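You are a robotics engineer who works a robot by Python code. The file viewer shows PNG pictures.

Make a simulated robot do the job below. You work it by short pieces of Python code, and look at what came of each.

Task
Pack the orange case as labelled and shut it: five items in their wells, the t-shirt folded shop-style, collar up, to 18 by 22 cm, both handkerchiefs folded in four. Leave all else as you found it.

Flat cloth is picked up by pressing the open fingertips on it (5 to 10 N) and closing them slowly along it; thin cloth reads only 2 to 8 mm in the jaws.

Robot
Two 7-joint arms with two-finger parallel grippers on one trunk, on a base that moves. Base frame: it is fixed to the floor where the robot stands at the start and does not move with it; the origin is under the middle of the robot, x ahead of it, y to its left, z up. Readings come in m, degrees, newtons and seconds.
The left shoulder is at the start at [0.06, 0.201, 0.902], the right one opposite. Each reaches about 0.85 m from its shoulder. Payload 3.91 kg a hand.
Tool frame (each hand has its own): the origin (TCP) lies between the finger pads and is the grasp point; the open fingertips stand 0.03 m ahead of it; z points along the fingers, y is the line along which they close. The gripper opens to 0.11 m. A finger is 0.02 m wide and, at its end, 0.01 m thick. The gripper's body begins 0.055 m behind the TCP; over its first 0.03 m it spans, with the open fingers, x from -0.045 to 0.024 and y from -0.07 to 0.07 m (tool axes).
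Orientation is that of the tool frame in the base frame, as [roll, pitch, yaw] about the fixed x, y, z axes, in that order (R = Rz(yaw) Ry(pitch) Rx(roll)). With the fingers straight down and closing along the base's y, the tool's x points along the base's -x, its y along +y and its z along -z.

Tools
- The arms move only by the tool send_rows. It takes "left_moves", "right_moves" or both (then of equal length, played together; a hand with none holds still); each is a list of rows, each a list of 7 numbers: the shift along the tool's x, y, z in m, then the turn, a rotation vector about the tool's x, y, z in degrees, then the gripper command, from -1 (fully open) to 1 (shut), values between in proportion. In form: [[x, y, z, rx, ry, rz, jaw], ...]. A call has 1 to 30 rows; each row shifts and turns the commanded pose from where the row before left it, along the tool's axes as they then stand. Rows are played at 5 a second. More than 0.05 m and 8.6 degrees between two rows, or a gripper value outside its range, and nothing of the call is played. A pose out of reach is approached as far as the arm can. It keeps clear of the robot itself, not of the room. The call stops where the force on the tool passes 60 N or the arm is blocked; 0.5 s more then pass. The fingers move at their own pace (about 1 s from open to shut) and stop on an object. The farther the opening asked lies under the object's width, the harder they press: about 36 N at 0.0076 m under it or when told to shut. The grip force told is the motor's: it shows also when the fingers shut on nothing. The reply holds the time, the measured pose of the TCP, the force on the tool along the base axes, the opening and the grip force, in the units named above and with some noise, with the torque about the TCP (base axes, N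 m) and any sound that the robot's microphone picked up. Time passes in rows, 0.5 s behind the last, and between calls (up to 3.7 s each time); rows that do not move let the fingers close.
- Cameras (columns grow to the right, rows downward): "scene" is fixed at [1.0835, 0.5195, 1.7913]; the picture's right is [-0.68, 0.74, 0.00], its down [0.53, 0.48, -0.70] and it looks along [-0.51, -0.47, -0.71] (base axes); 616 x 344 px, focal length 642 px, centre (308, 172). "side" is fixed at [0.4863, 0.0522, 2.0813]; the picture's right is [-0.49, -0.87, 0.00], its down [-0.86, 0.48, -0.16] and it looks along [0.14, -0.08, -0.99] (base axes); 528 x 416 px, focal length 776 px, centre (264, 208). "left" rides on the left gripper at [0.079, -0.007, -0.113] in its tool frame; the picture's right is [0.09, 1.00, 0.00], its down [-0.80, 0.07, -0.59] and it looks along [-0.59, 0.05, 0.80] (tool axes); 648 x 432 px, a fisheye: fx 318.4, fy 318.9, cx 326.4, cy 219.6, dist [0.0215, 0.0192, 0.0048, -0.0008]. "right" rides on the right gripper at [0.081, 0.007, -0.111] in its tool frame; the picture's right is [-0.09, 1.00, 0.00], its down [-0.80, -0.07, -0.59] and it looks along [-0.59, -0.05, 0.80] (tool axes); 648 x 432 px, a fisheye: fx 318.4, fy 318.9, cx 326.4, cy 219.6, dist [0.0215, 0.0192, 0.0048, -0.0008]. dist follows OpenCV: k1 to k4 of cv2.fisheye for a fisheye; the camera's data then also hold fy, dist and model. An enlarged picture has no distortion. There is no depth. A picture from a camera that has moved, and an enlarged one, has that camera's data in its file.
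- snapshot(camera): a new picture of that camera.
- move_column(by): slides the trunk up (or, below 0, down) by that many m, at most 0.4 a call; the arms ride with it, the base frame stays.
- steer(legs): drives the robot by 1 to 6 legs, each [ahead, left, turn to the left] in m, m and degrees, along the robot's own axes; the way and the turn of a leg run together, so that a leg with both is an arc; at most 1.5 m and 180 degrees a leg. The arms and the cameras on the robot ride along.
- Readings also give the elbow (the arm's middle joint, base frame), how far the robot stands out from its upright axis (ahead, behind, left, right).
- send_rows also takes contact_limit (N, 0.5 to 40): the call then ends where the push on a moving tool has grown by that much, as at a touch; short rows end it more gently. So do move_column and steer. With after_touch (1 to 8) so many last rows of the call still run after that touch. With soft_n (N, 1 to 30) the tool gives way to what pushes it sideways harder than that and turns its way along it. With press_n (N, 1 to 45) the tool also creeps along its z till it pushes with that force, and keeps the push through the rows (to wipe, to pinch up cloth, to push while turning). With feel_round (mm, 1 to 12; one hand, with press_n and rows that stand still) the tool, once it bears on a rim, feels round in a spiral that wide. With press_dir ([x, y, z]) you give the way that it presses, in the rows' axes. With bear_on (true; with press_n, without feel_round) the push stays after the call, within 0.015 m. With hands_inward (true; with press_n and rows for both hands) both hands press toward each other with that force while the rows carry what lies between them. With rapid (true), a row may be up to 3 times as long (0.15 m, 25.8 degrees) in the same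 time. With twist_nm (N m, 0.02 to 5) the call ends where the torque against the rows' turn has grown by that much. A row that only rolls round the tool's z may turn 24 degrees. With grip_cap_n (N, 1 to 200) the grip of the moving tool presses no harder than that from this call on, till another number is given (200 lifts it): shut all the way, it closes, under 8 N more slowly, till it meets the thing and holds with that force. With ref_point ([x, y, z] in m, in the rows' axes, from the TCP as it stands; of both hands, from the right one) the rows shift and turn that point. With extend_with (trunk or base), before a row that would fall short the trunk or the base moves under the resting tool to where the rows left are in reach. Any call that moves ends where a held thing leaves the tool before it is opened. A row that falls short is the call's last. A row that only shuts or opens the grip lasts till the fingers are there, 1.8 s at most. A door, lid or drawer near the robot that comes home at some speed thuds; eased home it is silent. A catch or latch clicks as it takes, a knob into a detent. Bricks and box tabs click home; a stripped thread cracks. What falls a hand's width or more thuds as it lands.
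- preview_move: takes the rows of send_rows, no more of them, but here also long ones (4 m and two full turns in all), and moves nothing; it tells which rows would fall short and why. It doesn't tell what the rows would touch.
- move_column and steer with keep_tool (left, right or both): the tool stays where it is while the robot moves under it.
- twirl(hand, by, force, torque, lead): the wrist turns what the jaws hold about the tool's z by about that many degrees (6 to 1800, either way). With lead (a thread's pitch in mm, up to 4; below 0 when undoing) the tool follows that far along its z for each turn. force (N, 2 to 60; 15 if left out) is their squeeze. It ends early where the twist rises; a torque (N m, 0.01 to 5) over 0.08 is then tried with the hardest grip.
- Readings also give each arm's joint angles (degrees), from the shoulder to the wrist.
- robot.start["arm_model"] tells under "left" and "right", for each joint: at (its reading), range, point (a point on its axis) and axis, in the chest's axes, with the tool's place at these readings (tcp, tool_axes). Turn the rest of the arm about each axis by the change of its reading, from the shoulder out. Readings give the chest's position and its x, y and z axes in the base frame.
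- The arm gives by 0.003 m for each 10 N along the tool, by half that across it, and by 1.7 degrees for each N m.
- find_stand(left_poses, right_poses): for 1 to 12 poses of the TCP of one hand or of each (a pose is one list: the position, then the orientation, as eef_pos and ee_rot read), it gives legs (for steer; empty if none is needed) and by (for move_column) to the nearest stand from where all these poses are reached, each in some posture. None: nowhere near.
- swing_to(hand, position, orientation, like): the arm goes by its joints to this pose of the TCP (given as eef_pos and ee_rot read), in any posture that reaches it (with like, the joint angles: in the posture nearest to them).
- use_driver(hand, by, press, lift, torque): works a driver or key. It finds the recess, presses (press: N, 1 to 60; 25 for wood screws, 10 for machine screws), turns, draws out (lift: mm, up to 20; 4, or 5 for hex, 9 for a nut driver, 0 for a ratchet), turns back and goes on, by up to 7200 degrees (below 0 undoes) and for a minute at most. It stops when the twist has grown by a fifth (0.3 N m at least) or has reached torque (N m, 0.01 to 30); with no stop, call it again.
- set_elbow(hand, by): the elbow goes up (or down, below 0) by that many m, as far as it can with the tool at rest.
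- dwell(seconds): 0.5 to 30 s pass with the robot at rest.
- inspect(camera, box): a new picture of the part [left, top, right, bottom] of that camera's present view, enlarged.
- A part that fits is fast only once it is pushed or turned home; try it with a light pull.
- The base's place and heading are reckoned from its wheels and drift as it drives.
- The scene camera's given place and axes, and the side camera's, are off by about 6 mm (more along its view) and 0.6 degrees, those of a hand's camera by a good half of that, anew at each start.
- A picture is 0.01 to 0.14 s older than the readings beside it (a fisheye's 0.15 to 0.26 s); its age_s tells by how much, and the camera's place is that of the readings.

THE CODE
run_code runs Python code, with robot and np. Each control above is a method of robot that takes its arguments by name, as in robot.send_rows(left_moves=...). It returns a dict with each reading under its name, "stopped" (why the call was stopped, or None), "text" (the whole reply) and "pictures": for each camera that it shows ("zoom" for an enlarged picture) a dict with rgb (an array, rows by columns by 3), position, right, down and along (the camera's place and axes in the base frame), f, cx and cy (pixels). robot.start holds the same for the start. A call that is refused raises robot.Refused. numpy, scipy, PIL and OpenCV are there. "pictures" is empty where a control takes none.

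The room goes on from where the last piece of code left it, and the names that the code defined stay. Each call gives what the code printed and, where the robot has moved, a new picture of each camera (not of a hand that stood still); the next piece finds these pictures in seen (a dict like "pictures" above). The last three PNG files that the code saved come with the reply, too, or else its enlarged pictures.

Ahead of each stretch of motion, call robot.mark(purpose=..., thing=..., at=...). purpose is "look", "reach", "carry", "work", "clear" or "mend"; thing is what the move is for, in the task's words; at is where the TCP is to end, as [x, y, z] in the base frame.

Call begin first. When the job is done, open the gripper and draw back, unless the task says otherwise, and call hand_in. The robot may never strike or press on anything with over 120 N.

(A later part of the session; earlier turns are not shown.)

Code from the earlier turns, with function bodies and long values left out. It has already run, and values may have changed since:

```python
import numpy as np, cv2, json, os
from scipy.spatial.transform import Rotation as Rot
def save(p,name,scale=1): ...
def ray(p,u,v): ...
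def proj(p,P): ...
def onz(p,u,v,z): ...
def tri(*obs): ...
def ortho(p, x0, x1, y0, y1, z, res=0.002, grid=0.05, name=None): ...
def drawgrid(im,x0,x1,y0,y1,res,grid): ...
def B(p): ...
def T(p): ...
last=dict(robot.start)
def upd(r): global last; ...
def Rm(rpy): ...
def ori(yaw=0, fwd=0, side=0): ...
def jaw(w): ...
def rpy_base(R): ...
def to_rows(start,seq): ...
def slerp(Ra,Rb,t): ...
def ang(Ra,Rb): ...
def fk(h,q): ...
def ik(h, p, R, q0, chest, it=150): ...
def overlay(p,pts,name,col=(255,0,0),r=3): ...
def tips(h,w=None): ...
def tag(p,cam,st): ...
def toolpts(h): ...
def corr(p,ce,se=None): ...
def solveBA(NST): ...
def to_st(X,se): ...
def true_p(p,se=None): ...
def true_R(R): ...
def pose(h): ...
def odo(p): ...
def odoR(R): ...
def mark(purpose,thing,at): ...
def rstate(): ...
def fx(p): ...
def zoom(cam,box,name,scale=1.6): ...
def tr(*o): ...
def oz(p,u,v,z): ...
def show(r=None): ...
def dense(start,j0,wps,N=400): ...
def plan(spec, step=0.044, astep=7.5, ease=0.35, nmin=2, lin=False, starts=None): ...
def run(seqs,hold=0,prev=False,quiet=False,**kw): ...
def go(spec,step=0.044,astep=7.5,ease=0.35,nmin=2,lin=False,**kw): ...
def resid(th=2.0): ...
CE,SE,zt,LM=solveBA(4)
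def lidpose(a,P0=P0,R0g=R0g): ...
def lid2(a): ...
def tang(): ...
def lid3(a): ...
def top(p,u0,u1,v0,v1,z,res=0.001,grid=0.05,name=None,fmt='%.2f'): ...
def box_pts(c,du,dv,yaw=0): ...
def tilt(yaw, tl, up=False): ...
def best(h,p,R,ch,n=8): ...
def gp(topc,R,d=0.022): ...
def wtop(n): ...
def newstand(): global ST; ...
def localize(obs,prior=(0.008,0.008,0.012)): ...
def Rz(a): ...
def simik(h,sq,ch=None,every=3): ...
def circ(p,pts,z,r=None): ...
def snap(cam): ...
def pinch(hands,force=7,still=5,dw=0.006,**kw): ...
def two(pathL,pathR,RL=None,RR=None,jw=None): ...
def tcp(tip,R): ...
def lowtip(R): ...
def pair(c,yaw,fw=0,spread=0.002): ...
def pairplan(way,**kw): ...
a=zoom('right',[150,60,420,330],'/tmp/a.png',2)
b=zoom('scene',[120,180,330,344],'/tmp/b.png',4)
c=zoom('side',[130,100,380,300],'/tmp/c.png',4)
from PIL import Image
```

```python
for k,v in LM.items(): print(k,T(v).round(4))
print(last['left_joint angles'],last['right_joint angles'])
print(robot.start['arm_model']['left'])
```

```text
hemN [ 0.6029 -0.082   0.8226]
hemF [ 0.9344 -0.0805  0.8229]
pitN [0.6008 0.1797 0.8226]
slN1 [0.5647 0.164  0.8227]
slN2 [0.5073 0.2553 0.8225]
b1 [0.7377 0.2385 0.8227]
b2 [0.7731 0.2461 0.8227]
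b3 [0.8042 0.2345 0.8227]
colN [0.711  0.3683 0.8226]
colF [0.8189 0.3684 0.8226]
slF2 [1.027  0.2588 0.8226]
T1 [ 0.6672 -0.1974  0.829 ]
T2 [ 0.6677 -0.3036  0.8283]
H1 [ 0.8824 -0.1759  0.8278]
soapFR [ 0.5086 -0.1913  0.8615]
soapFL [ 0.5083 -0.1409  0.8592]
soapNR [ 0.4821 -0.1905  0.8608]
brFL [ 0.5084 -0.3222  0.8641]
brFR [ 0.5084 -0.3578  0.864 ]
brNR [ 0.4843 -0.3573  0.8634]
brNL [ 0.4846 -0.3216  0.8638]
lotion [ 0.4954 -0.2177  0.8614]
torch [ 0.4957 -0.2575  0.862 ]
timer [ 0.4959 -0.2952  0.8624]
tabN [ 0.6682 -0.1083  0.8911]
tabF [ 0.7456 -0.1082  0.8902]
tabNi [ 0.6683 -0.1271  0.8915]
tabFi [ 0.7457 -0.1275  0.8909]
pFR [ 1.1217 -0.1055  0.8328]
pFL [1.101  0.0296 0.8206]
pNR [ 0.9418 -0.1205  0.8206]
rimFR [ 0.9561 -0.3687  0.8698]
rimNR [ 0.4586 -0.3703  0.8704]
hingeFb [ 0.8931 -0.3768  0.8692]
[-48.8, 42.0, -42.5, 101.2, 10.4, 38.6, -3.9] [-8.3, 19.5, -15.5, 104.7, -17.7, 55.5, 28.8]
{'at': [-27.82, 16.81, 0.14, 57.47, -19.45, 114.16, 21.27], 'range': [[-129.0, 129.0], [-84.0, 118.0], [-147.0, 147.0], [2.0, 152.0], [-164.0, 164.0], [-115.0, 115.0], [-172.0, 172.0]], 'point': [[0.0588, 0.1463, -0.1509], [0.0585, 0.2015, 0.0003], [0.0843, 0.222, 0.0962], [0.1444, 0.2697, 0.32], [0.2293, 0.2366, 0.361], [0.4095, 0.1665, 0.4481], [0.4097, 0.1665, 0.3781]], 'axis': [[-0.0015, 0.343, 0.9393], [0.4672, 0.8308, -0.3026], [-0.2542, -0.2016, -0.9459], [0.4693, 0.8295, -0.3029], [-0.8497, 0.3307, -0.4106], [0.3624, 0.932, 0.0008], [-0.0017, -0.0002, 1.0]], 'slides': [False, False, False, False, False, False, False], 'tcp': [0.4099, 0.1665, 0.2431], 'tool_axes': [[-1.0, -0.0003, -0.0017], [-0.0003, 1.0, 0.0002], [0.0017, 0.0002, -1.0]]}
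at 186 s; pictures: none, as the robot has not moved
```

```python
def Ry_(f): return Rot.from_euler('y',-f,degrees=True).as_matrix()
def PR(c,fw,half=0.071,lL=25,lR=5,jw=None,yaw=0):
    c=np.array(c,float); Z=Rz(yaw)
    RL=Z@Ry_(fw)@ori(-90,0,-lL); RR=Z@Ry_(fw)@ori(-90,0,lR)
    d=Z@np.array([0,half,0])
    return {'left':(tcp(c+d+[0,0,lowtip(RL)*np.cos(np.radians(fw))],RL),RL,jw),'right':(tcp(c-d+[0,0,lowtip(RR)],RR),RR,jw)}
def PW(ws): return {h:[w[h] for w in ws] for h in ('left','right')}
ch=np.array([0.205,0.0265,1.1466,0.14])
ws=[PR((0.703,-0.252,0.93),0),PR((0.703,-0.252,0.835),0),PR((0.69,-0.245,0.95),0),PR((0.70,-0.22,1.15),30),PR((0.74,-0.17,1.28),55),PR((0.85,0.0,1.28),60),PR((0.90,0.05,1.23),55),PR((0.72,0.05,1.03),35),PR((0.51,0.05,0.84),15),PR((0.51,0.05,0.83),0),PR((0.7,0.05,0.98),10),PR((0.86,0.05,0.83),0)]
st={h:(pose(h)[0]+[-0.086,0,0],pose(h)[1]) for h in ('left','right')}
sq=plan(PW(ws),starts=st)
for h in sq:
    print(h); simik(h,sq[h],ch,3)
```

```text
left
0 [0.7  0.1  1.04] [-49.  43. -40. 100.  11.  39.  -5.] 0.0 0.0 [0.41 0.15 1.44]
3 [ 0.7  -0.03  1.03] [-49.  50. -27.  90.  11.  38. -14.] 0.0 0.0 [0.43 0.12 1.42]
6 [ 0.7  -0.12  1.01] [-44.  58. -14.  80.   9.  38. -29.] 0.0 0.0 [0.47 0.1  1.38]
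9 [ 0.7  -0.16  0.98] [-37.  66.  -3.  71.   6.  39. -49.] 0.0 0.0 [0.51 0.1  1.34]
12 [ 0.7  -0.17  0.89] [-30.  77.   3.  67.   3.  34. -62.] 0.0 0.0 [0.55 0.1  1.28]
15 [ 0.69 -0.16  0.97] [-33.  66.   2.  73.   3.  39. -59.] 0.0 0.0 [0.52 0.12 1.33]
18 [ 0.69 -0.15  1.1 ] [-44.  48.  -5.  83.  -5.  33. -52.] 0.0 0.0 [0.44 0.14 1.42]
21 [ 0.69 -0.12  1.23] [-58.  34. -17.  88. -18.  29. -46.] 0.0 0.0 [0.36 0.17 1.47]
24 [ 0.74 -0.06  1.3 ] [-58.  26. -23.  92. -30.  18. -47.] 0.0 0.0 [0.34 0.22 1.48]
27 [0.8  0.05 1.3 ] [-24.  22.  -0.  90. -20.  15. -75.] 0.0 0.0 [0.38 0.29 1.46]
30 [0.88 0.13 1.24] [  4.  32.  20.  78. -14.  22. -93.] 0.0 0.0 [0.44 0.34 1.41]
33 [0.8  0.13 1.14] [  8.  29.  21.  98. -17.  15. -86.] 0.0 0.0 [0.43 0.35 1.42]
36 [0.7  0.13 1.05] [ 10.  27.  17. 118. -21.   5. -80.] 0.0 0.0 [0.42 0.36 1.42]
39 [0.6  0.13 0.96] [  4.  33.   5. 134. -23. -11. -77.] 0.0 0.0 [0.45 0.34 1.41]
42 [0.51 0.13 0.88] [  1.  51.  -6. 142. -23. -30. -79.] 0.0 0.0 [0.53 0.31 1.34]
45 [0.53 0.13 0.88] [ 12.  46.   9. 130. -30.   3. -67.] 0.0 0.0 [0.5  0.36 1.35]
48 [0.63 0.13 0.98] [ 19.  37.  27. 116. -26.  26. -68.] 0.0 0.0 [0.45 0.38 1.38]
51 [0.75 0.13 1.  ] [ 17.  48.  30.  89. -25.  43. -72.] 0.0 0.0 [0.5  0.38 1.33]
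54 [0.84 0.13 0.9 ] [ 13.  72.  27.  57. -26.  56. -80.] 0.0 0.0 [0.57 0.34 1.22]
56 [0.86 0.13 0.86] [ 12.  81.  26.  43. -25.  61. -84.] 0.0 0.0 [0.59 0.31 1.17]
right
0 [ 0.64 -0.26  1.07] [ -8.  21. -16. 103. -17.  56.  30.] 0.0 0.0 [ 0.38 -0.27  1.45]
3 [ 0.67 -0.29  1.06] [ -4.  26. -20.  95. -11.  57.  39.] 0.0 0.0 [ 0.41 -0.27  1.44]
6 [ 0.69 -0.31  1.03] [ -1.  33. -23.  89.  -5.  56.  49.] 0.0 0.0 [ 0.45 -0.27  1.42]
9 [ 0.7  -0.32  0.99] [  1.  39. -26.  87.   2.  51.  61.] 0.0 0.0 [ 0.48 -0.27  1.39]
12 [ 0.7  -0.33  0.89] [  6.  51. -25.  87.   7.  40.  63.] 0.0 0.0 [ 0.52 -0.27  1.34]
15 [ 0.69 -0.32  0.97] [ -1.  40. -29.  91.   5.  48.  66.] 0.0 0.0 [ 0.48 -0.26  1.39]
18 [ 0.69 -0.31  1.1 ] [-12.  17. -32. 101.   1.  43.  69.] 0.0 0.0 [ 0.36 -0.27  1.46]
21 [ 0.69 -0.28  1.23] [-24.  -1. -30. 103. -12.  38.  82.] 0.0 0.0 [ 0.26 -0.29  1.46]
24 [ 0.73 -0.21  1.3 ] [-27.  -0. -20. 103. -31.  24. 106.] 0.0 0.0 [ 0.26 -0.29  1.46]
27 [ 0.8 -0.1  1.3] [-44.  18. -30.  93. -42.  21. 129.] 0.0 0.0 [ 0.34 -0.22  1.47]
30 [ 0.88 -0.02  1.24] [-45.  40. -36.  76. -15.  22. 115.] 0.0 0.0 [ 0.42 -0.12  1.44]
33 [ 0.8  -0.02  1.14] [-55.  41. -45.  96.   1.  15. 106.] 0.0 0.0 [ 0.39 -0.09  1.45]
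36 [ 0.7  -0.02  1.05] [-60.  42. -46. 114.  14.   7.  98.] 0.0 0.0 [ 0.38 -0.07  1.45]
39 [ 0.6  -0.02  0.96] [-56.  46. -33. 129.  26.  -6.  92.] 0.0 0.0 [ 0.4  -0.07  1.44]
42 [ 0.51 -0.02  0.88] [-40.  58. -12. 137.  31. -23.  92.] 0.0 0.0 [ 0.48 -0.06  1.38]
45 [ 0.54 -0.02  0.88] [-43.  55. -24. 125.  36.   9.  82.] 0.0 0.0 [ 0.47 -0.06  1.39]
48 [ 0.63 -0.02  0.98] [-55.  50. -44. 112.  31.  31.  85.] 0.0 0.0 [ 0.41 -0.05  1.42]
51 [ 0.75 -0.02  1.  ] [-45.  59. -46.  85.  30.  48.  85.] 0.0 0.0 [ 0.47 -0.04  1.38]
54 [ 0.84 -0.02  0.9 ] [-27.  80. -41.  52.  30.  59.  89.] 0.0 0.0 [ 0.56 -0.05  1.26]
56 [ 0.86 -0.02  0.86] [-20.  88. -39.  37.  27.  64.  93.] 0.0 0.0 [ 0.58 -0.07  1.2 ]
at 186 s; pictures: none, as the robot has not moved
```

```python
mark('mend','t-shirt',(0.703,-0.181,0.96))
r=robot.steer(legs=[[-0.086,0,0]]); upd(r); newstand()
w=PR((0.703,-0.252,0.925),0,jw=jaw(0.048))
spec={'left':[((0.70,-0.04,1.03),slerp(pose('left')[1],w['left'][1],0.65),jaw(0.044)),w['left']],
      'right':[((0.685,-0.315,1.03),slerp(pose('right')[1],w['right'][1],0.65),jaw(0.044)),w['right']]}
pr=go(spec,prev=True)
if 'every row' in pr['text']: r=go(spec)
```

```text
13 rows; every row is in reach
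  | left joints allow a turn about the tool's z of: [140.0, -260.0]
  | right joints allow a turn about the tool's z of: [140.0, -280.0]
left p [ 0.7037 -0.169   0.9572] z [ 0.002 -0.418 -0.909] y [ 1.    -0.001  0.003] w 0.0476 gf 0.1 F [ 0.5 -0.4  0. ] el [0.52 0.11 1.32] q [-33.6, 69.3, -0.3, 67.8, 6.4, 40.4, -61.6]
right p [ 0.7039 -0.3255  0.9559] z [-0.002  0.084 -0.996] y [ 1.     0.001 -0.002] w 0.0476 gf 0.0 F [ 0.   0.  -0.2] el [ 0.49 -0.27  1.38] q [2.4, 42.5, -25.4, 86.9, 3.4, 47.9, 67.0]
robot [0.202  0.0252 1.1466 0.1604] t 190.1 [-0.591, -0.001]
at 190 s; pictures: scene, right, left, side
```

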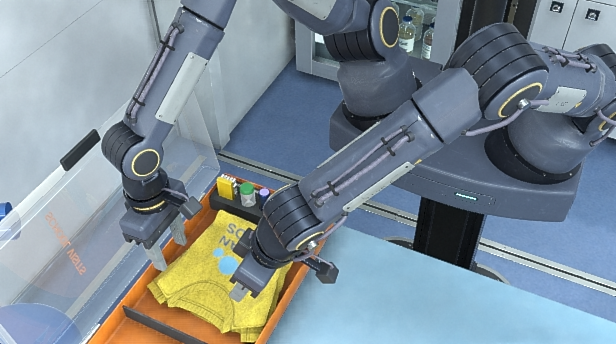

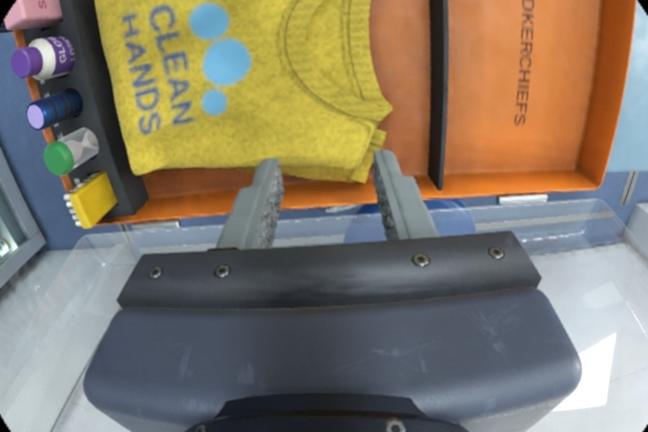

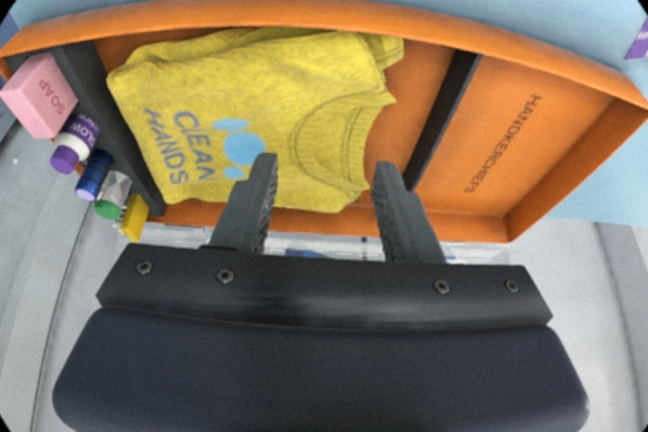

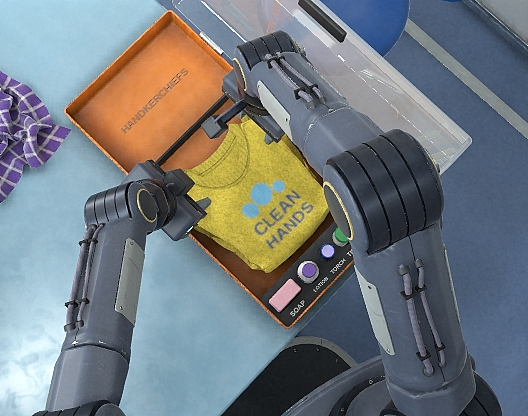

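```python
sR=snap('right'); sL=snap('left')
tR=top(sR,0.44,0.98,-0.40,-0.10,0.829,res=0.0006,grid=0.02)
tL=top(sL,0.44,0.98,-0.40,-0.10,0.829,res=0.0006,grid=0.02)
tS=top(snap('side'),0.44,0.98,-0.40,-0.10,0.829,res=0.0006,grid=0.02)
Image.fromarray(np.hstack([tL,tR,tS])).save('/tmp/t.png')
```

```text
at 190 s; pictures: t.png
```

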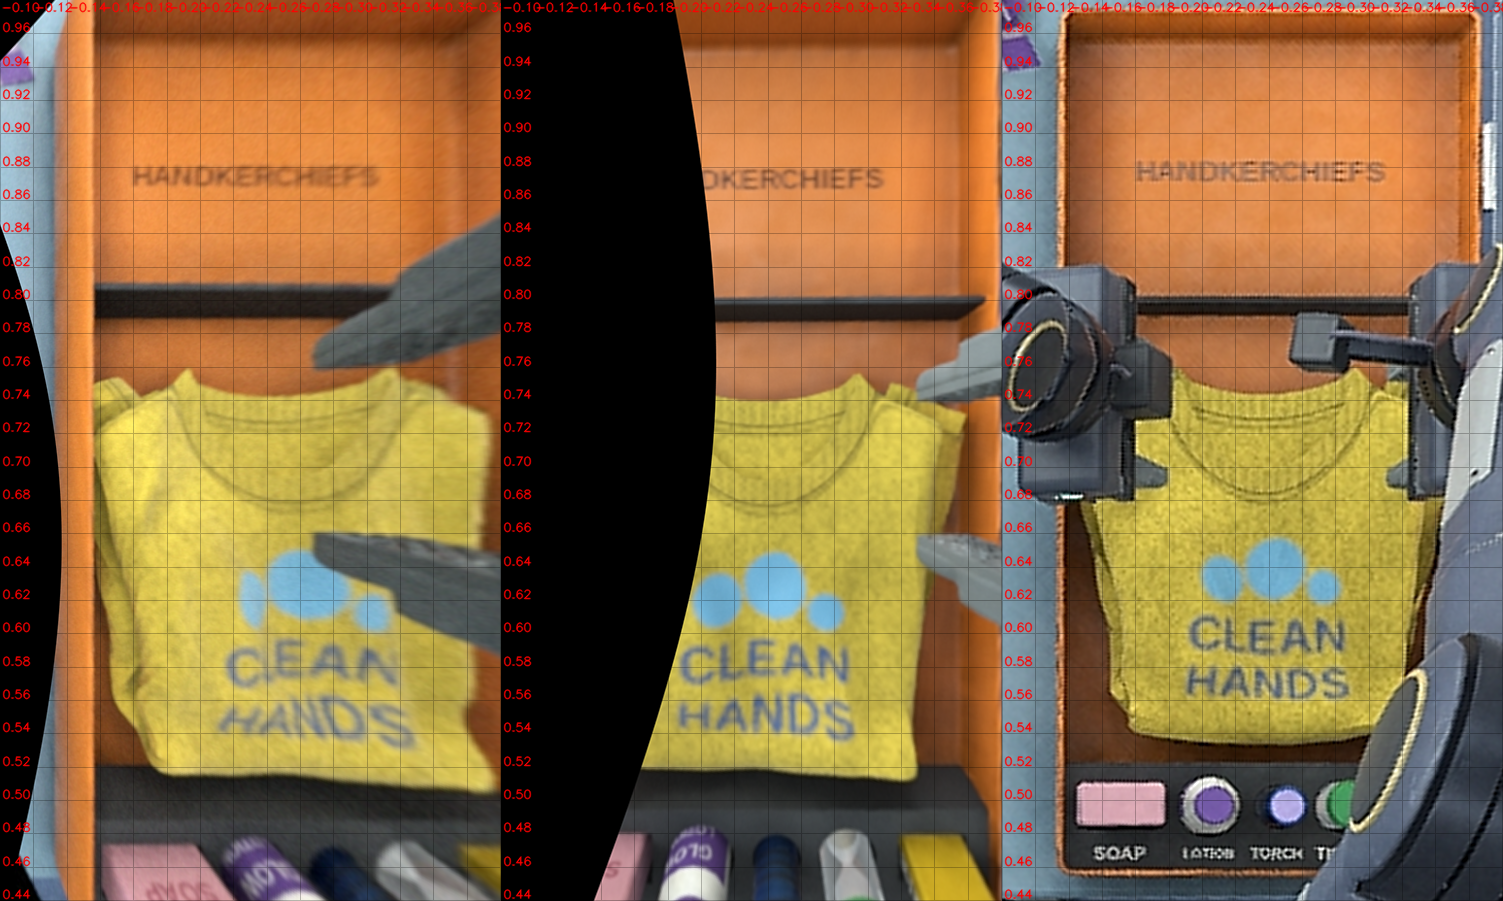

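```python
def seen_at(pic,Xseen): 
    uv=proj(pic,B(np.array(Xseen,float))); return (pic,float(uv[0]),float(uv[1]))
TXH=np.array([0.877,-0.181,0.829]); TXS=np.array([0.877,-0.330,0.829])
localize([(TXH,*seen_at(sL,(0.8744,-0.180,0.829))),(TXS,*seen_at(sL,(0.8744,-0.327,0.829))),(TXS,*seen_at(sR,(0.873,-0.329,0.829)))],prior=(0.008,0.008,0.004))
w=PR((0.703,-0.252,0.8375),0,jw=jaw(0.048))
r=go(PW([w]),quiet=True)
r=pinch(['left','right'],6,still=3)
```

```text
stand error [-4.7895 -6.5919  0.2158] resid mm [0.3 1.3 1. ]
  | left joints allow a turn about the tool's z of: [140.0, -270.0]
  | right joints allow a turn about the tool's z of: [140.0, -280.0]
left p [ 0.7027 -0.1716  0.8651] z [-0.005 -0.427 -0.904] y [ 1.    -0.001 -0.005] w 0.008 gf 9.6 F [-0.4 -1.   6.7] el [0.55 0.09 1.26] q [-29.7, 79.7, 1.7, 65.5, 5.6, 32.5, -64.9]
right p [ 0.7031 -0.3252  0.8659] z [ 0.001  0.092 -0.996] y [1.    0.003 0.002] w 0.0088 gf 14.5 F [-0.2  0.6  6.4] el [ 0.53 -0.28  1.32] q [8.4, 52.9, -22.3, 86.2, 6.4, 37.5, 63.6]
robot [0.2041 0.0241 1.1466 0.1674] t 199.3 [-0.591, -0.001]
at 199 s; pictures: scene, right, left, side
```

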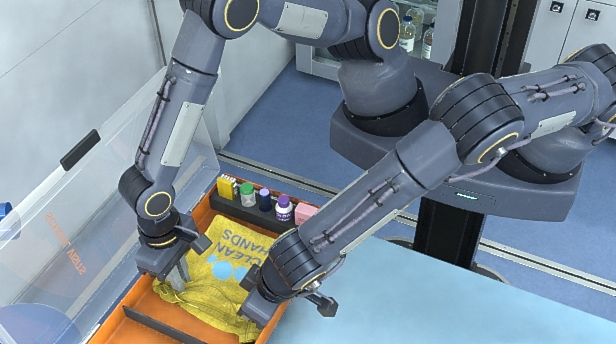

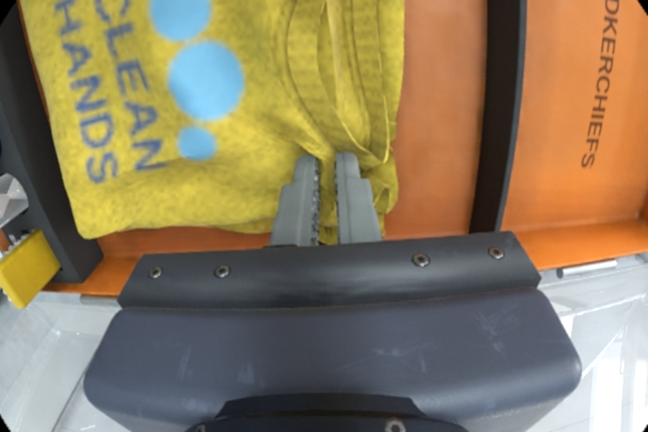

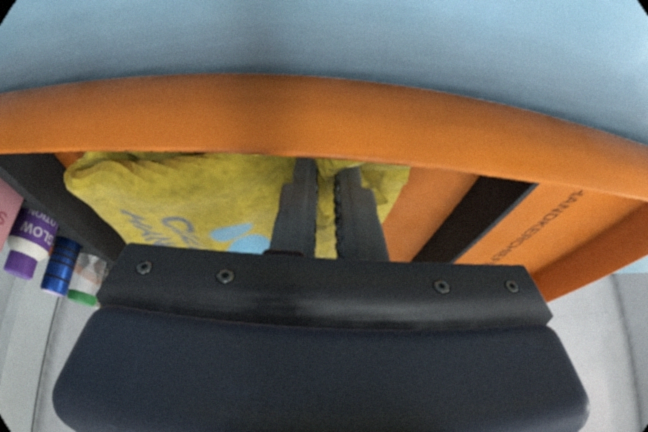

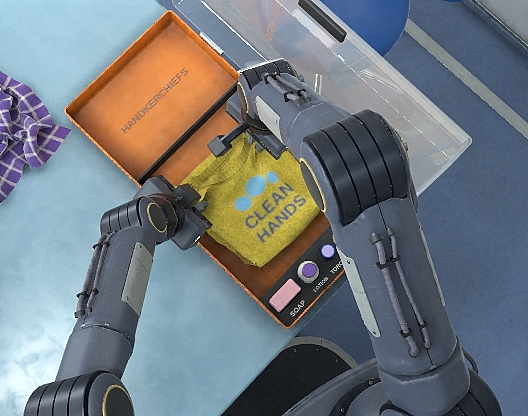

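```python
mark('mend','t-shirt',(0.69,-0.17,0.97))
sq=plan(PW([PR((0.70,-0.252,0.87),0,jw=1.0),PR((0.685,-0.248,0.95),0,jw=1.0)]))
sq={h:[(pose(h)[0],pose(h)[1],1.0)]*2+s for h,s in sq.items()}
r=run(sq)
```

```text
| left joints allow a turn about the tool's z of: [150.0, -260.0]
  | right joints allow a turn about the tool's z of: [140.0, -280.0]
left p [ 0.6847 -0.1647  0.9788] z [ 0.    -0.419 -0.908] y [1.    0.001 0.   ] w 0.0077 gf 8.3 F [ 0.3 -0.9 -0.2] el [0.51 0.12 1.34] q [-34.4, 64.3, 0.9, 74.1, 4.9, 38.9, -59.1]
right p [ 0.6847 -0.3208  0.9784] z [ 0.002  0.085 -0.996] y [ 1.    -0.006  0.002] w 0.0077 gf 11.3 F [-0.4  0.2 -1. ] el [ 0.47 -0.27  1.4 ] q [-0.5, 37.2, -27.4, 92.4, 2.8, 47.7, 67.7]
robot [0.2047 0.0237 1.1466 0.1674] t 201.0 [-0.591, -0.001]
at 201 s; pictures: scene, right, left, side
```

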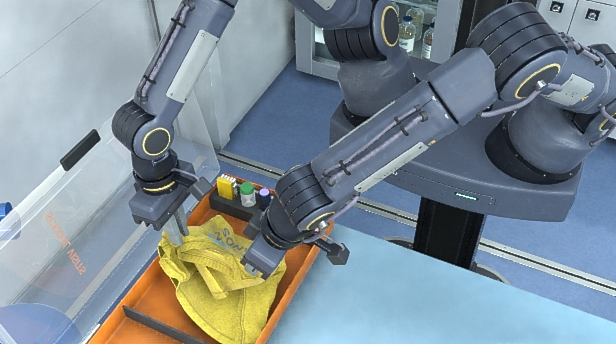

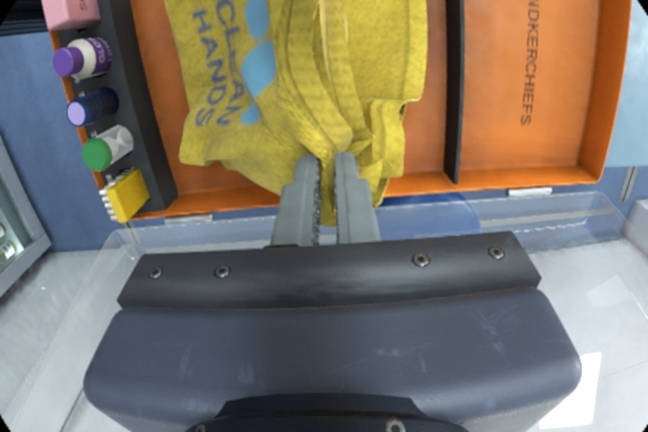

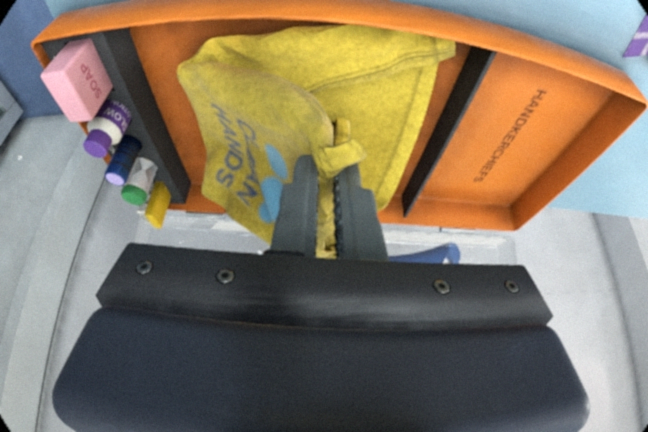

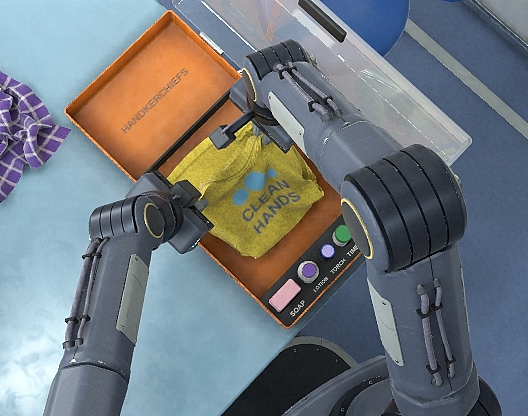

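```python
a=zoom('scene',[130,190,310,344],'/tmp/a.png',5)
b=zoom('right',[200,20,460,250],'/tmp/b.png',1.6)
c=zoom('left',[160,0,480,280],'/tmp/c.png',1.6)
```

```text
at 202 s; pictures: b.png, c.png
```

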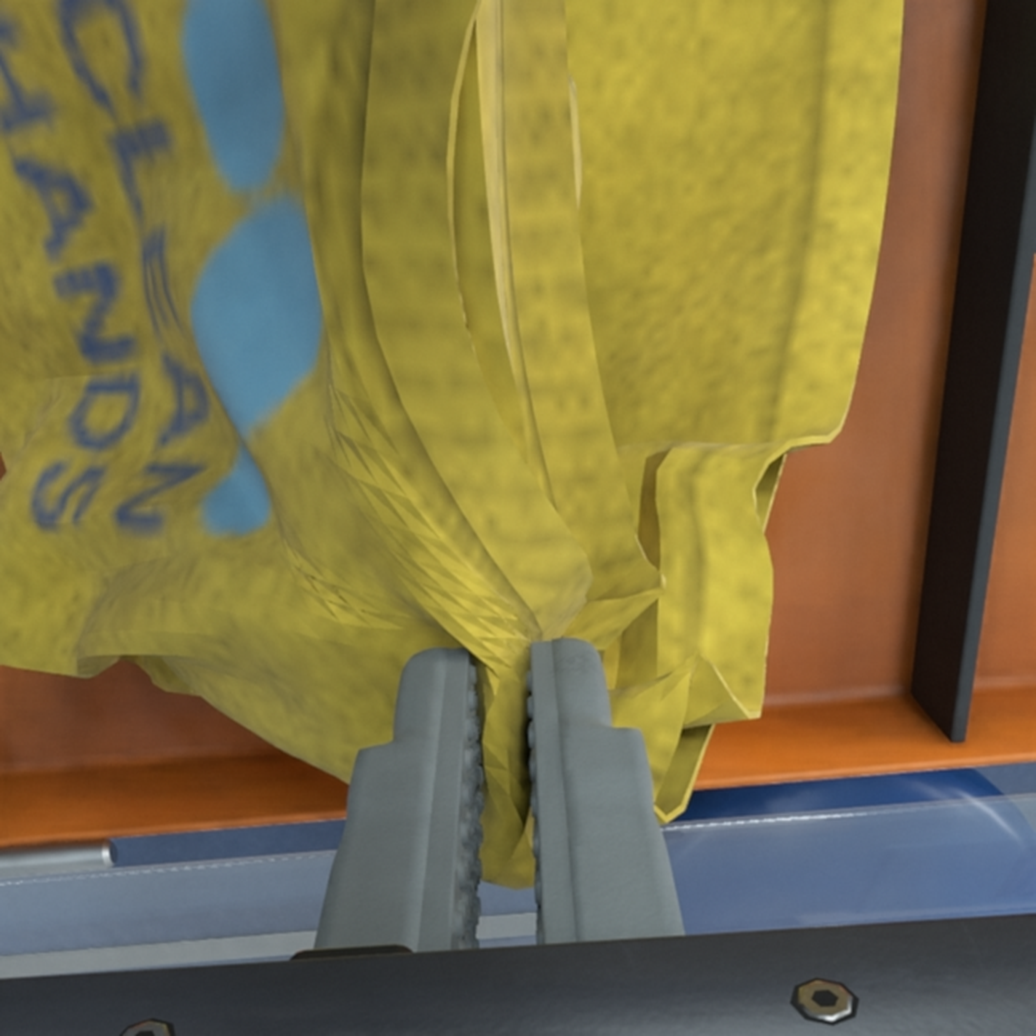

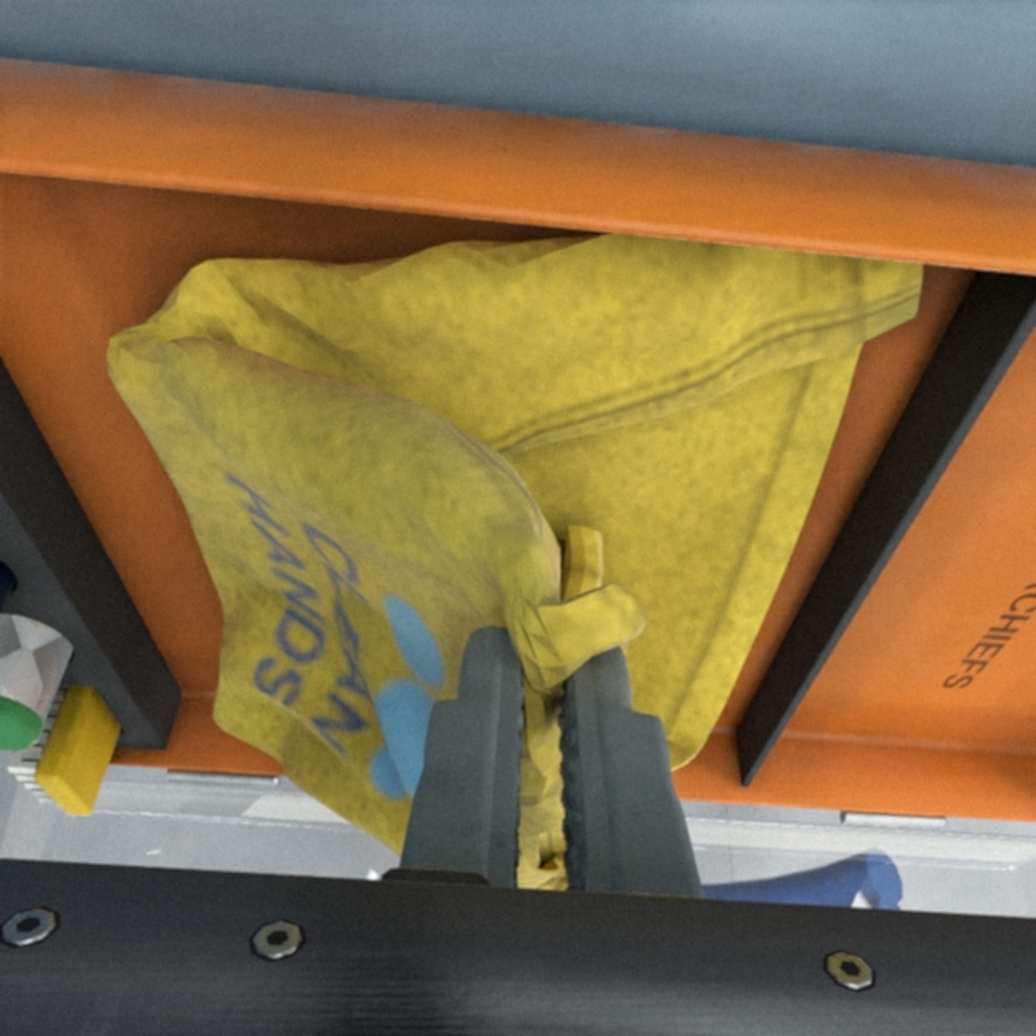

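View /tmp/a.png

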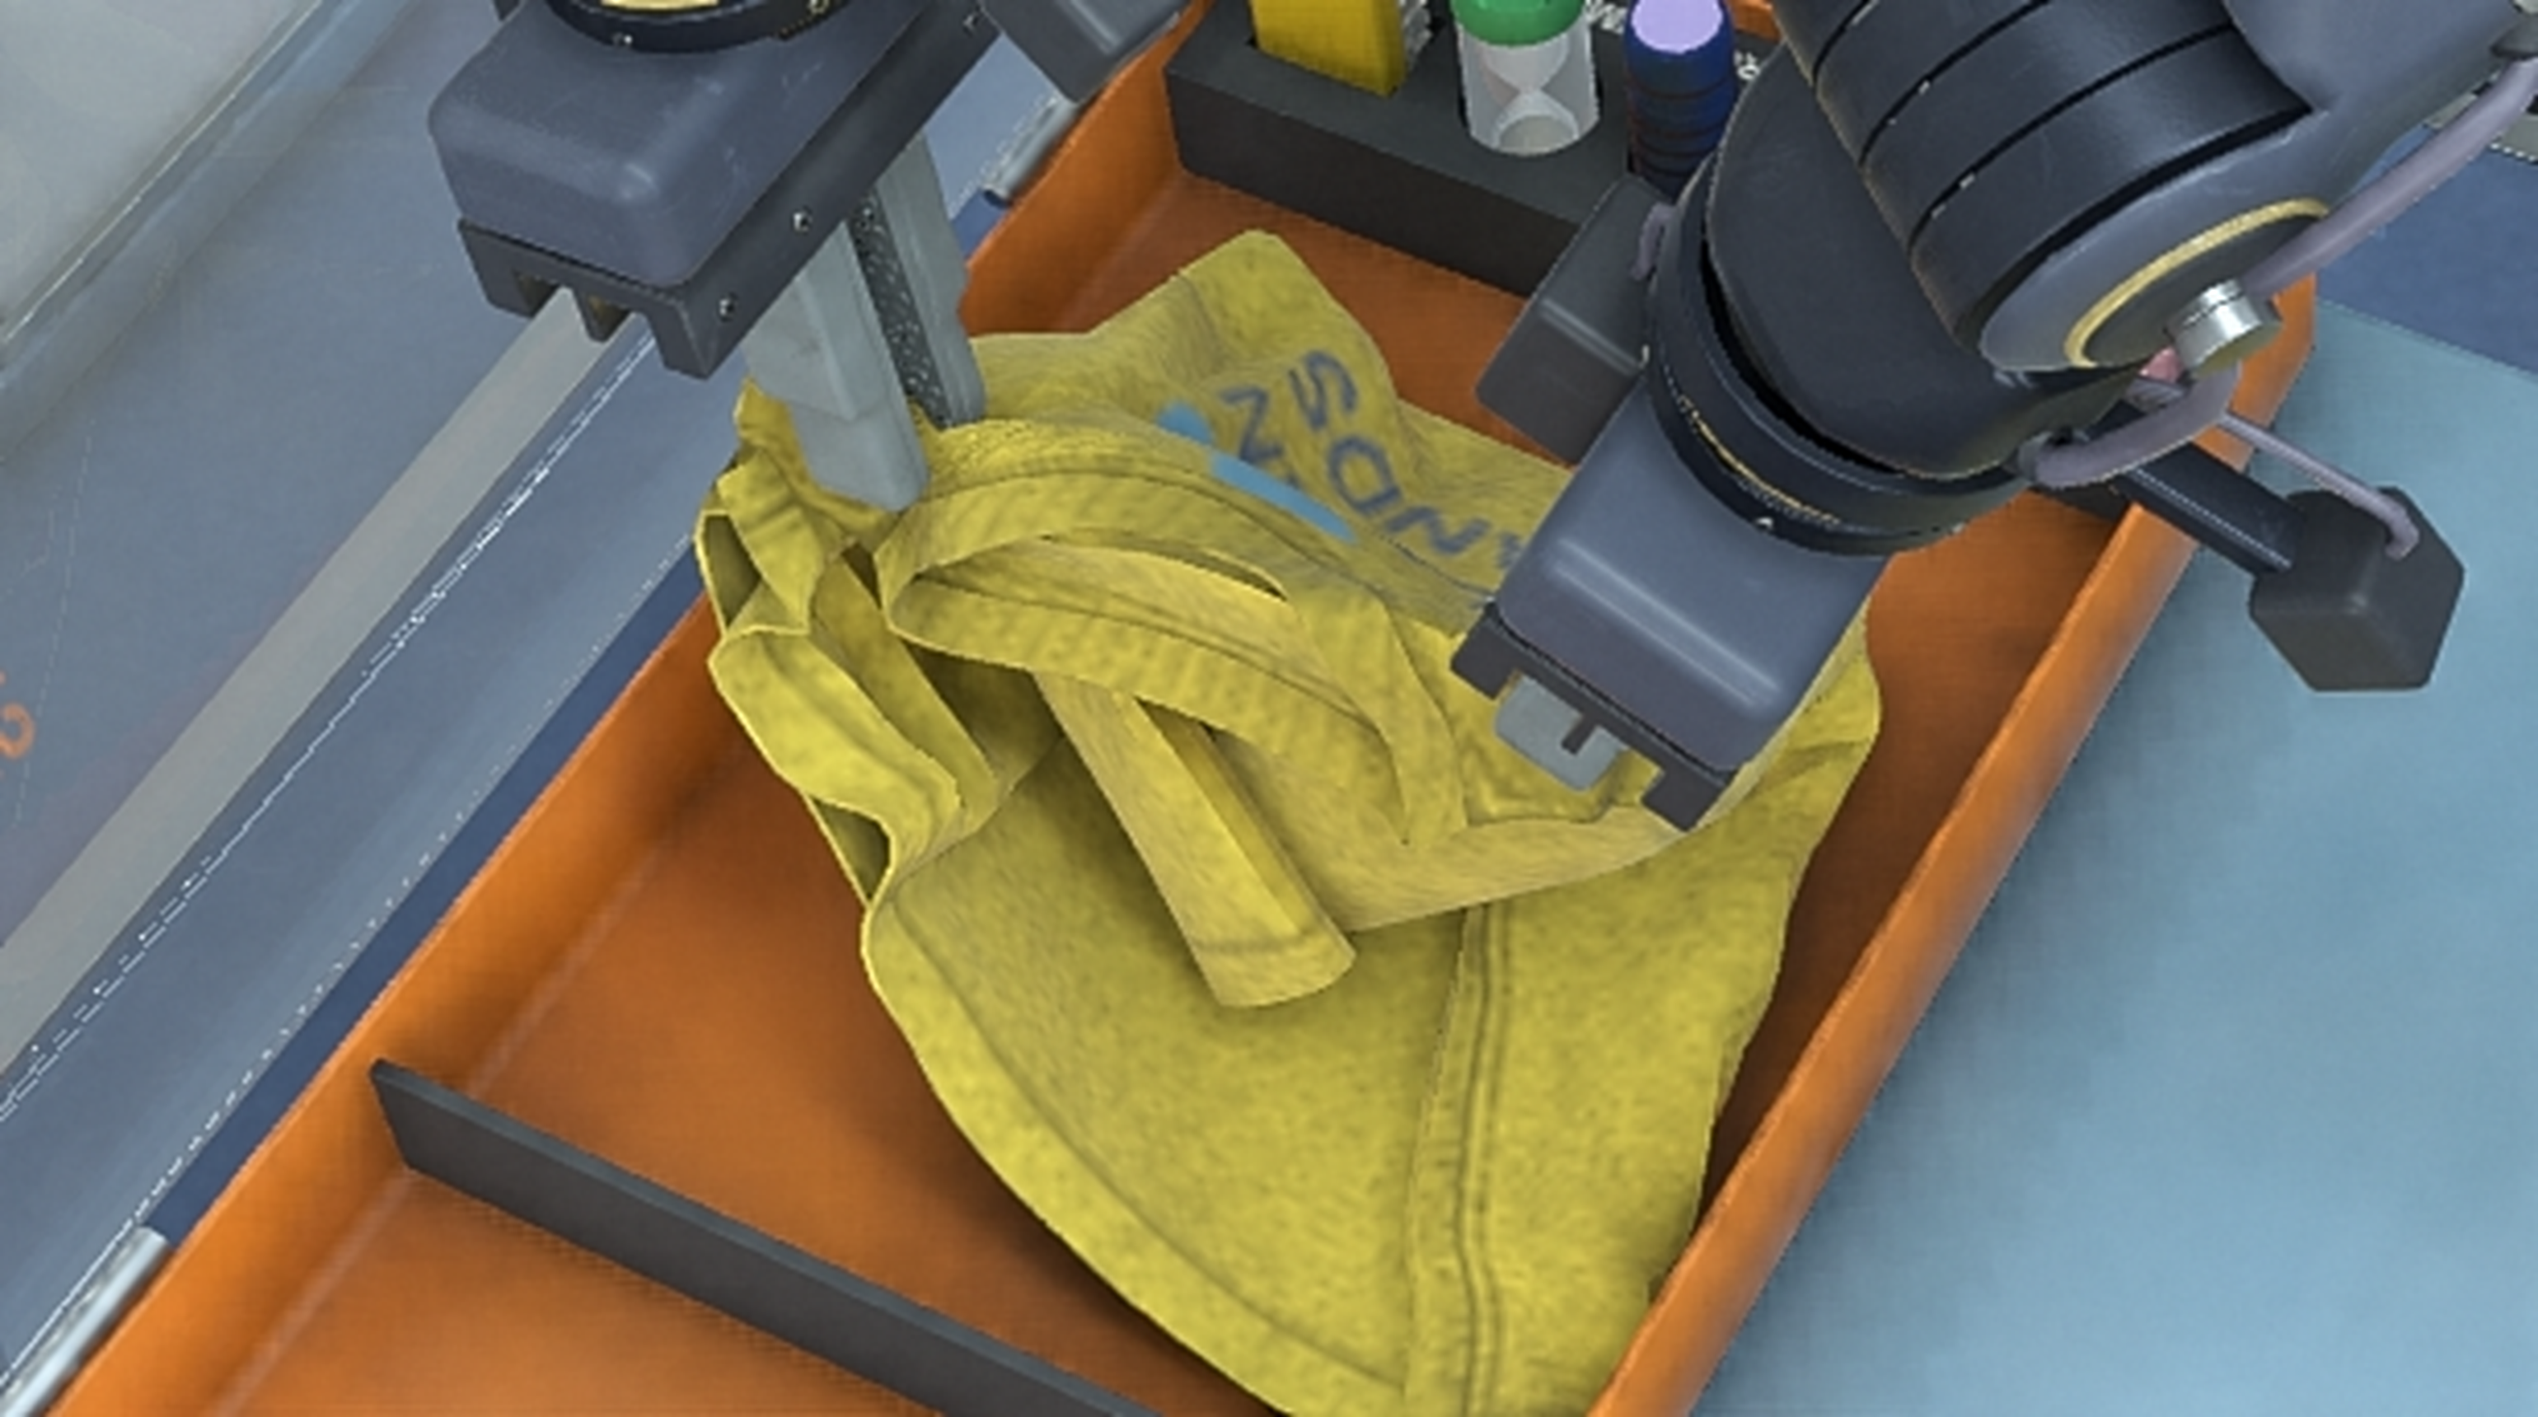

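```python
mark('mend','t-shirt',(0.703,-0.325,0.866))
pL0=np.array([0.7027,-0.1716,0.8690]); pR0=np.array([0.7031,-0.3252,0.8672])
RL_=ori(-90,0,-25); RR_=ori(-90,0,5)
sq=plan({'left':[(pL0+[-0.002,0.001,0.03],RL_,1.0),(pL0,RL_,1.0)],'right':[(pR0+[-0.002,0.001,0.03],RR_,1.0),(pR0,RR_,1.0)]})
ext=[(pR0,RR_,jaw(x)) for x in (0.014,0.022,0.030,0.038,0.046,0.05,0.05)]+[(pR0+[0,0,0.012],RR_,jaw(0.05)),(pR0+[0.002,0,0.02],RR_,jaw(0.032)),(pR0+[0.003,0,0.02],RR_,jaw(0.032))]
sq['right']+=ext; sq['left']+=[sq['left'][-1]]*len(ext)
r=run(sq)
a=zoom('right',[200,20,460,250],'/tmp/b.png',1.4)
```

```text
| left joints allow a turn about the tool's z of: [140.0, -270.0]
  | right joints allow a turn about the tool's z of: [140.0, -280.0]
left p [ 0.7026 -0.1719  0.8692] z [ 0.001 -0.426 -0.905] y [1.    0.    0.002] w 0.0077 gf 8.8 F [ 0.6 -0.7  1.3] el [0.55 0.1  1.26] q [-29.4, 79.0, 2.6, 66.3, 3.6, 32.0, -63.4]
right p [ 0.7055 -0.3258  0.8871] z [-0.005  0.087 -0.996] y [ 1.     0.002 -0.005] w 0.0322 gf 0.0 F [-0.2 -0.  -0.2] el [ 0.52 -0.28  1.34] q [6.3, 50.6, -24.0, 86.3, 6.4, 40.2, 64.3]
robot [0.2049 0.0237 1.1466 0.1674] t 204.9 [-0.591, -0.001]
at 205 s; pictures: scene, right, left, side, b.png
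```

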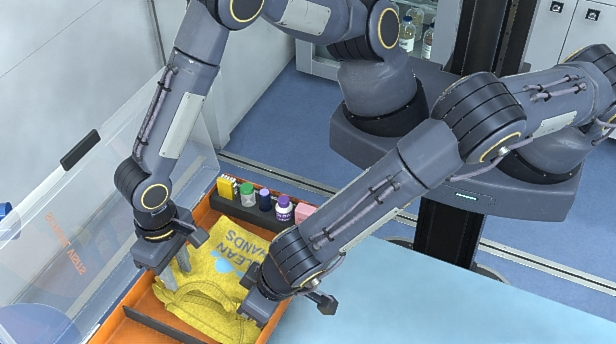

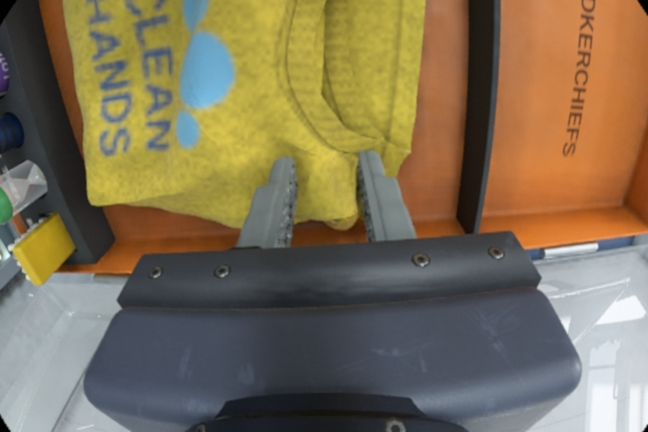

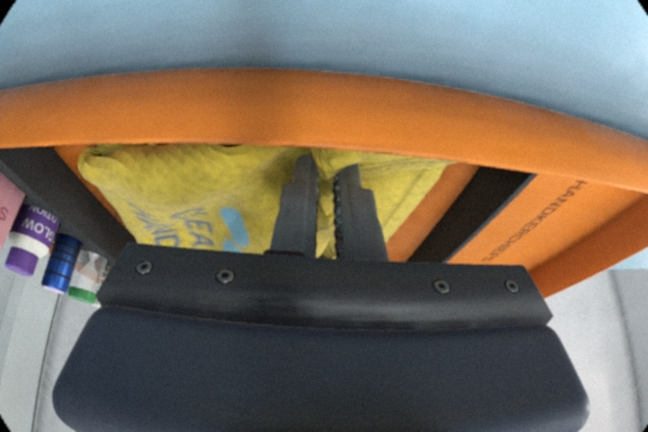

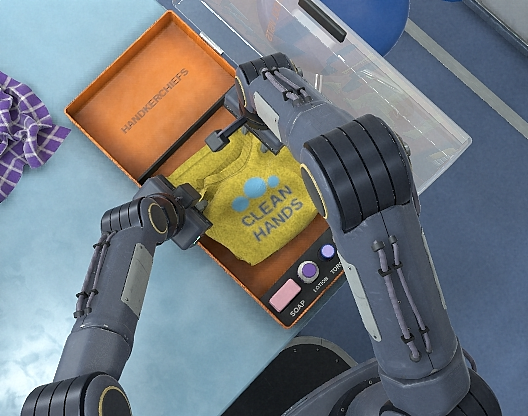

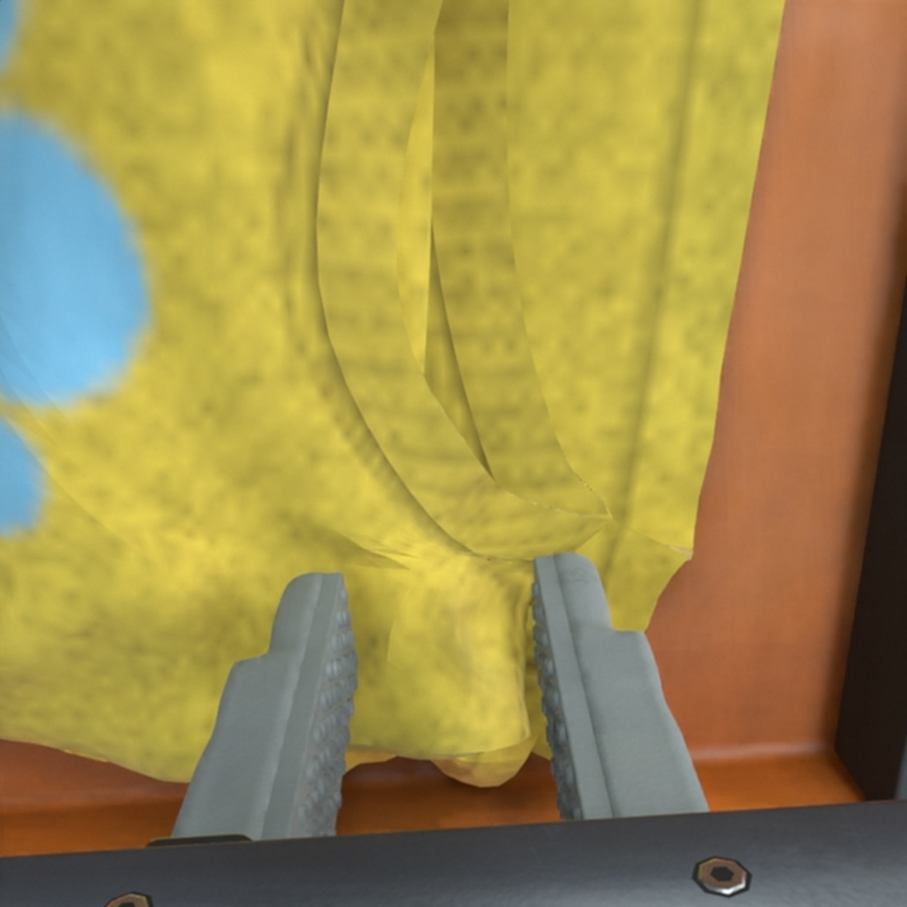

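```python
a=zoom('scene',[140,245,230,325],'/tmp/a.png',1.0)
print(a['rgb'].shape)
b=zoom('right',[240,90,420,260],'/tmp/b.png',1.4)
```

```text
(344, 616, 3)
at 205 s; pictures: a.png, b.png
```

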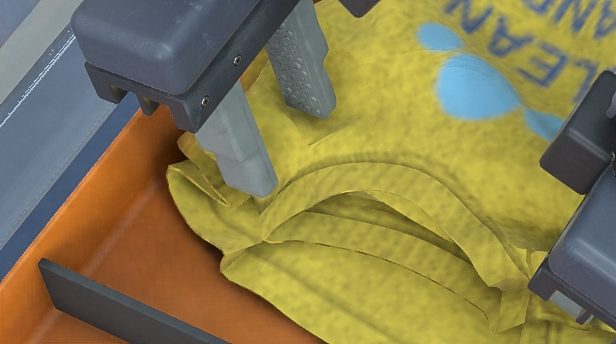

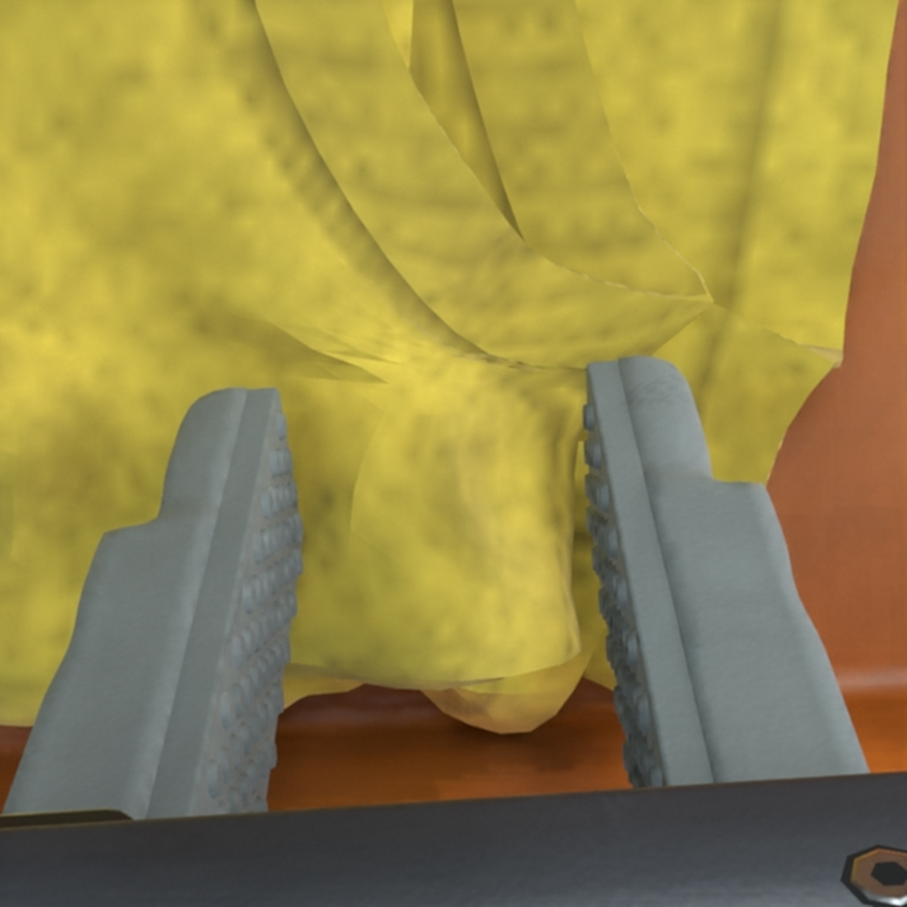

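```python
print(last['text'])
# collar tip (right) and bulge
print(tr((b,710,300),(a,264,240)))
print(tr((b,840,360),(a,222,268)))
top(b,0.66,0.78,-0.38,-0.27,0.85,res=0.0002,grid=0.01,name='/tmp/t.png',fmt='%.2f');
```

```text
t: 204.9
left_eef_pos: [0.7267, 0.0466, 0.8692]
left_ee_rot: [179.9, 25.2, 106.8]
left_wrist_force: [0.8, -0.5, 1.3]
left_wrist_torque: [0.06, 0.08, -0.02]
left_grip_width: 0.0077
left_grip_force: 8.8
left_joint angles: [-29.4, 79.0, 2.6, 66.3, 3.6, 32.0, -63.4]
left_elbow: [0.504, 0.259, 1.263]
right_eef_pos: [0.7741, -0.0998, 0.8871]
right_ee_rot: [-179.7, -5.0, 106.9]
right_wrist_force: [-0.2, -0.1, -0.2]
right_wrist_torque: [0.01, -0.02, 0.0]
right_grip_width: 0.0322
right_grip_force: 0.0
right_joint angles: [6.3, 50.6, -24.0, 86.3, 6.4, 40.2, 64.3]
right_elbow: [0.585, -0.105, 1.338]
left joints allow a turn about the tool's z of: [140.0, -270.0]
right joints allow a turn about the tool's z of: [140.0, -280.0]
trunk travel left (down, up): [-0.591, -0.001]
robot x, y, heading: [0.1872, 0.0918, 17.1]
stands out: [0.56, 0.29, 0.3, 0.42]
chest position: [0.1937, 0.0897, 1.1466]
chest axes: [[0.9563, 0.2924, -0.0025], [-0.2924, 0.9563, 0.0012], [0.0028, -0.0004, 1.0]]
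(array([ 0.7372, -0.3119,  0.843 ]), [1.6, 1.6])
(array([ 0.7535, -0.3216,  0.8394]), [1.6, 1.6])
at 205 s; pictures: t.png
```

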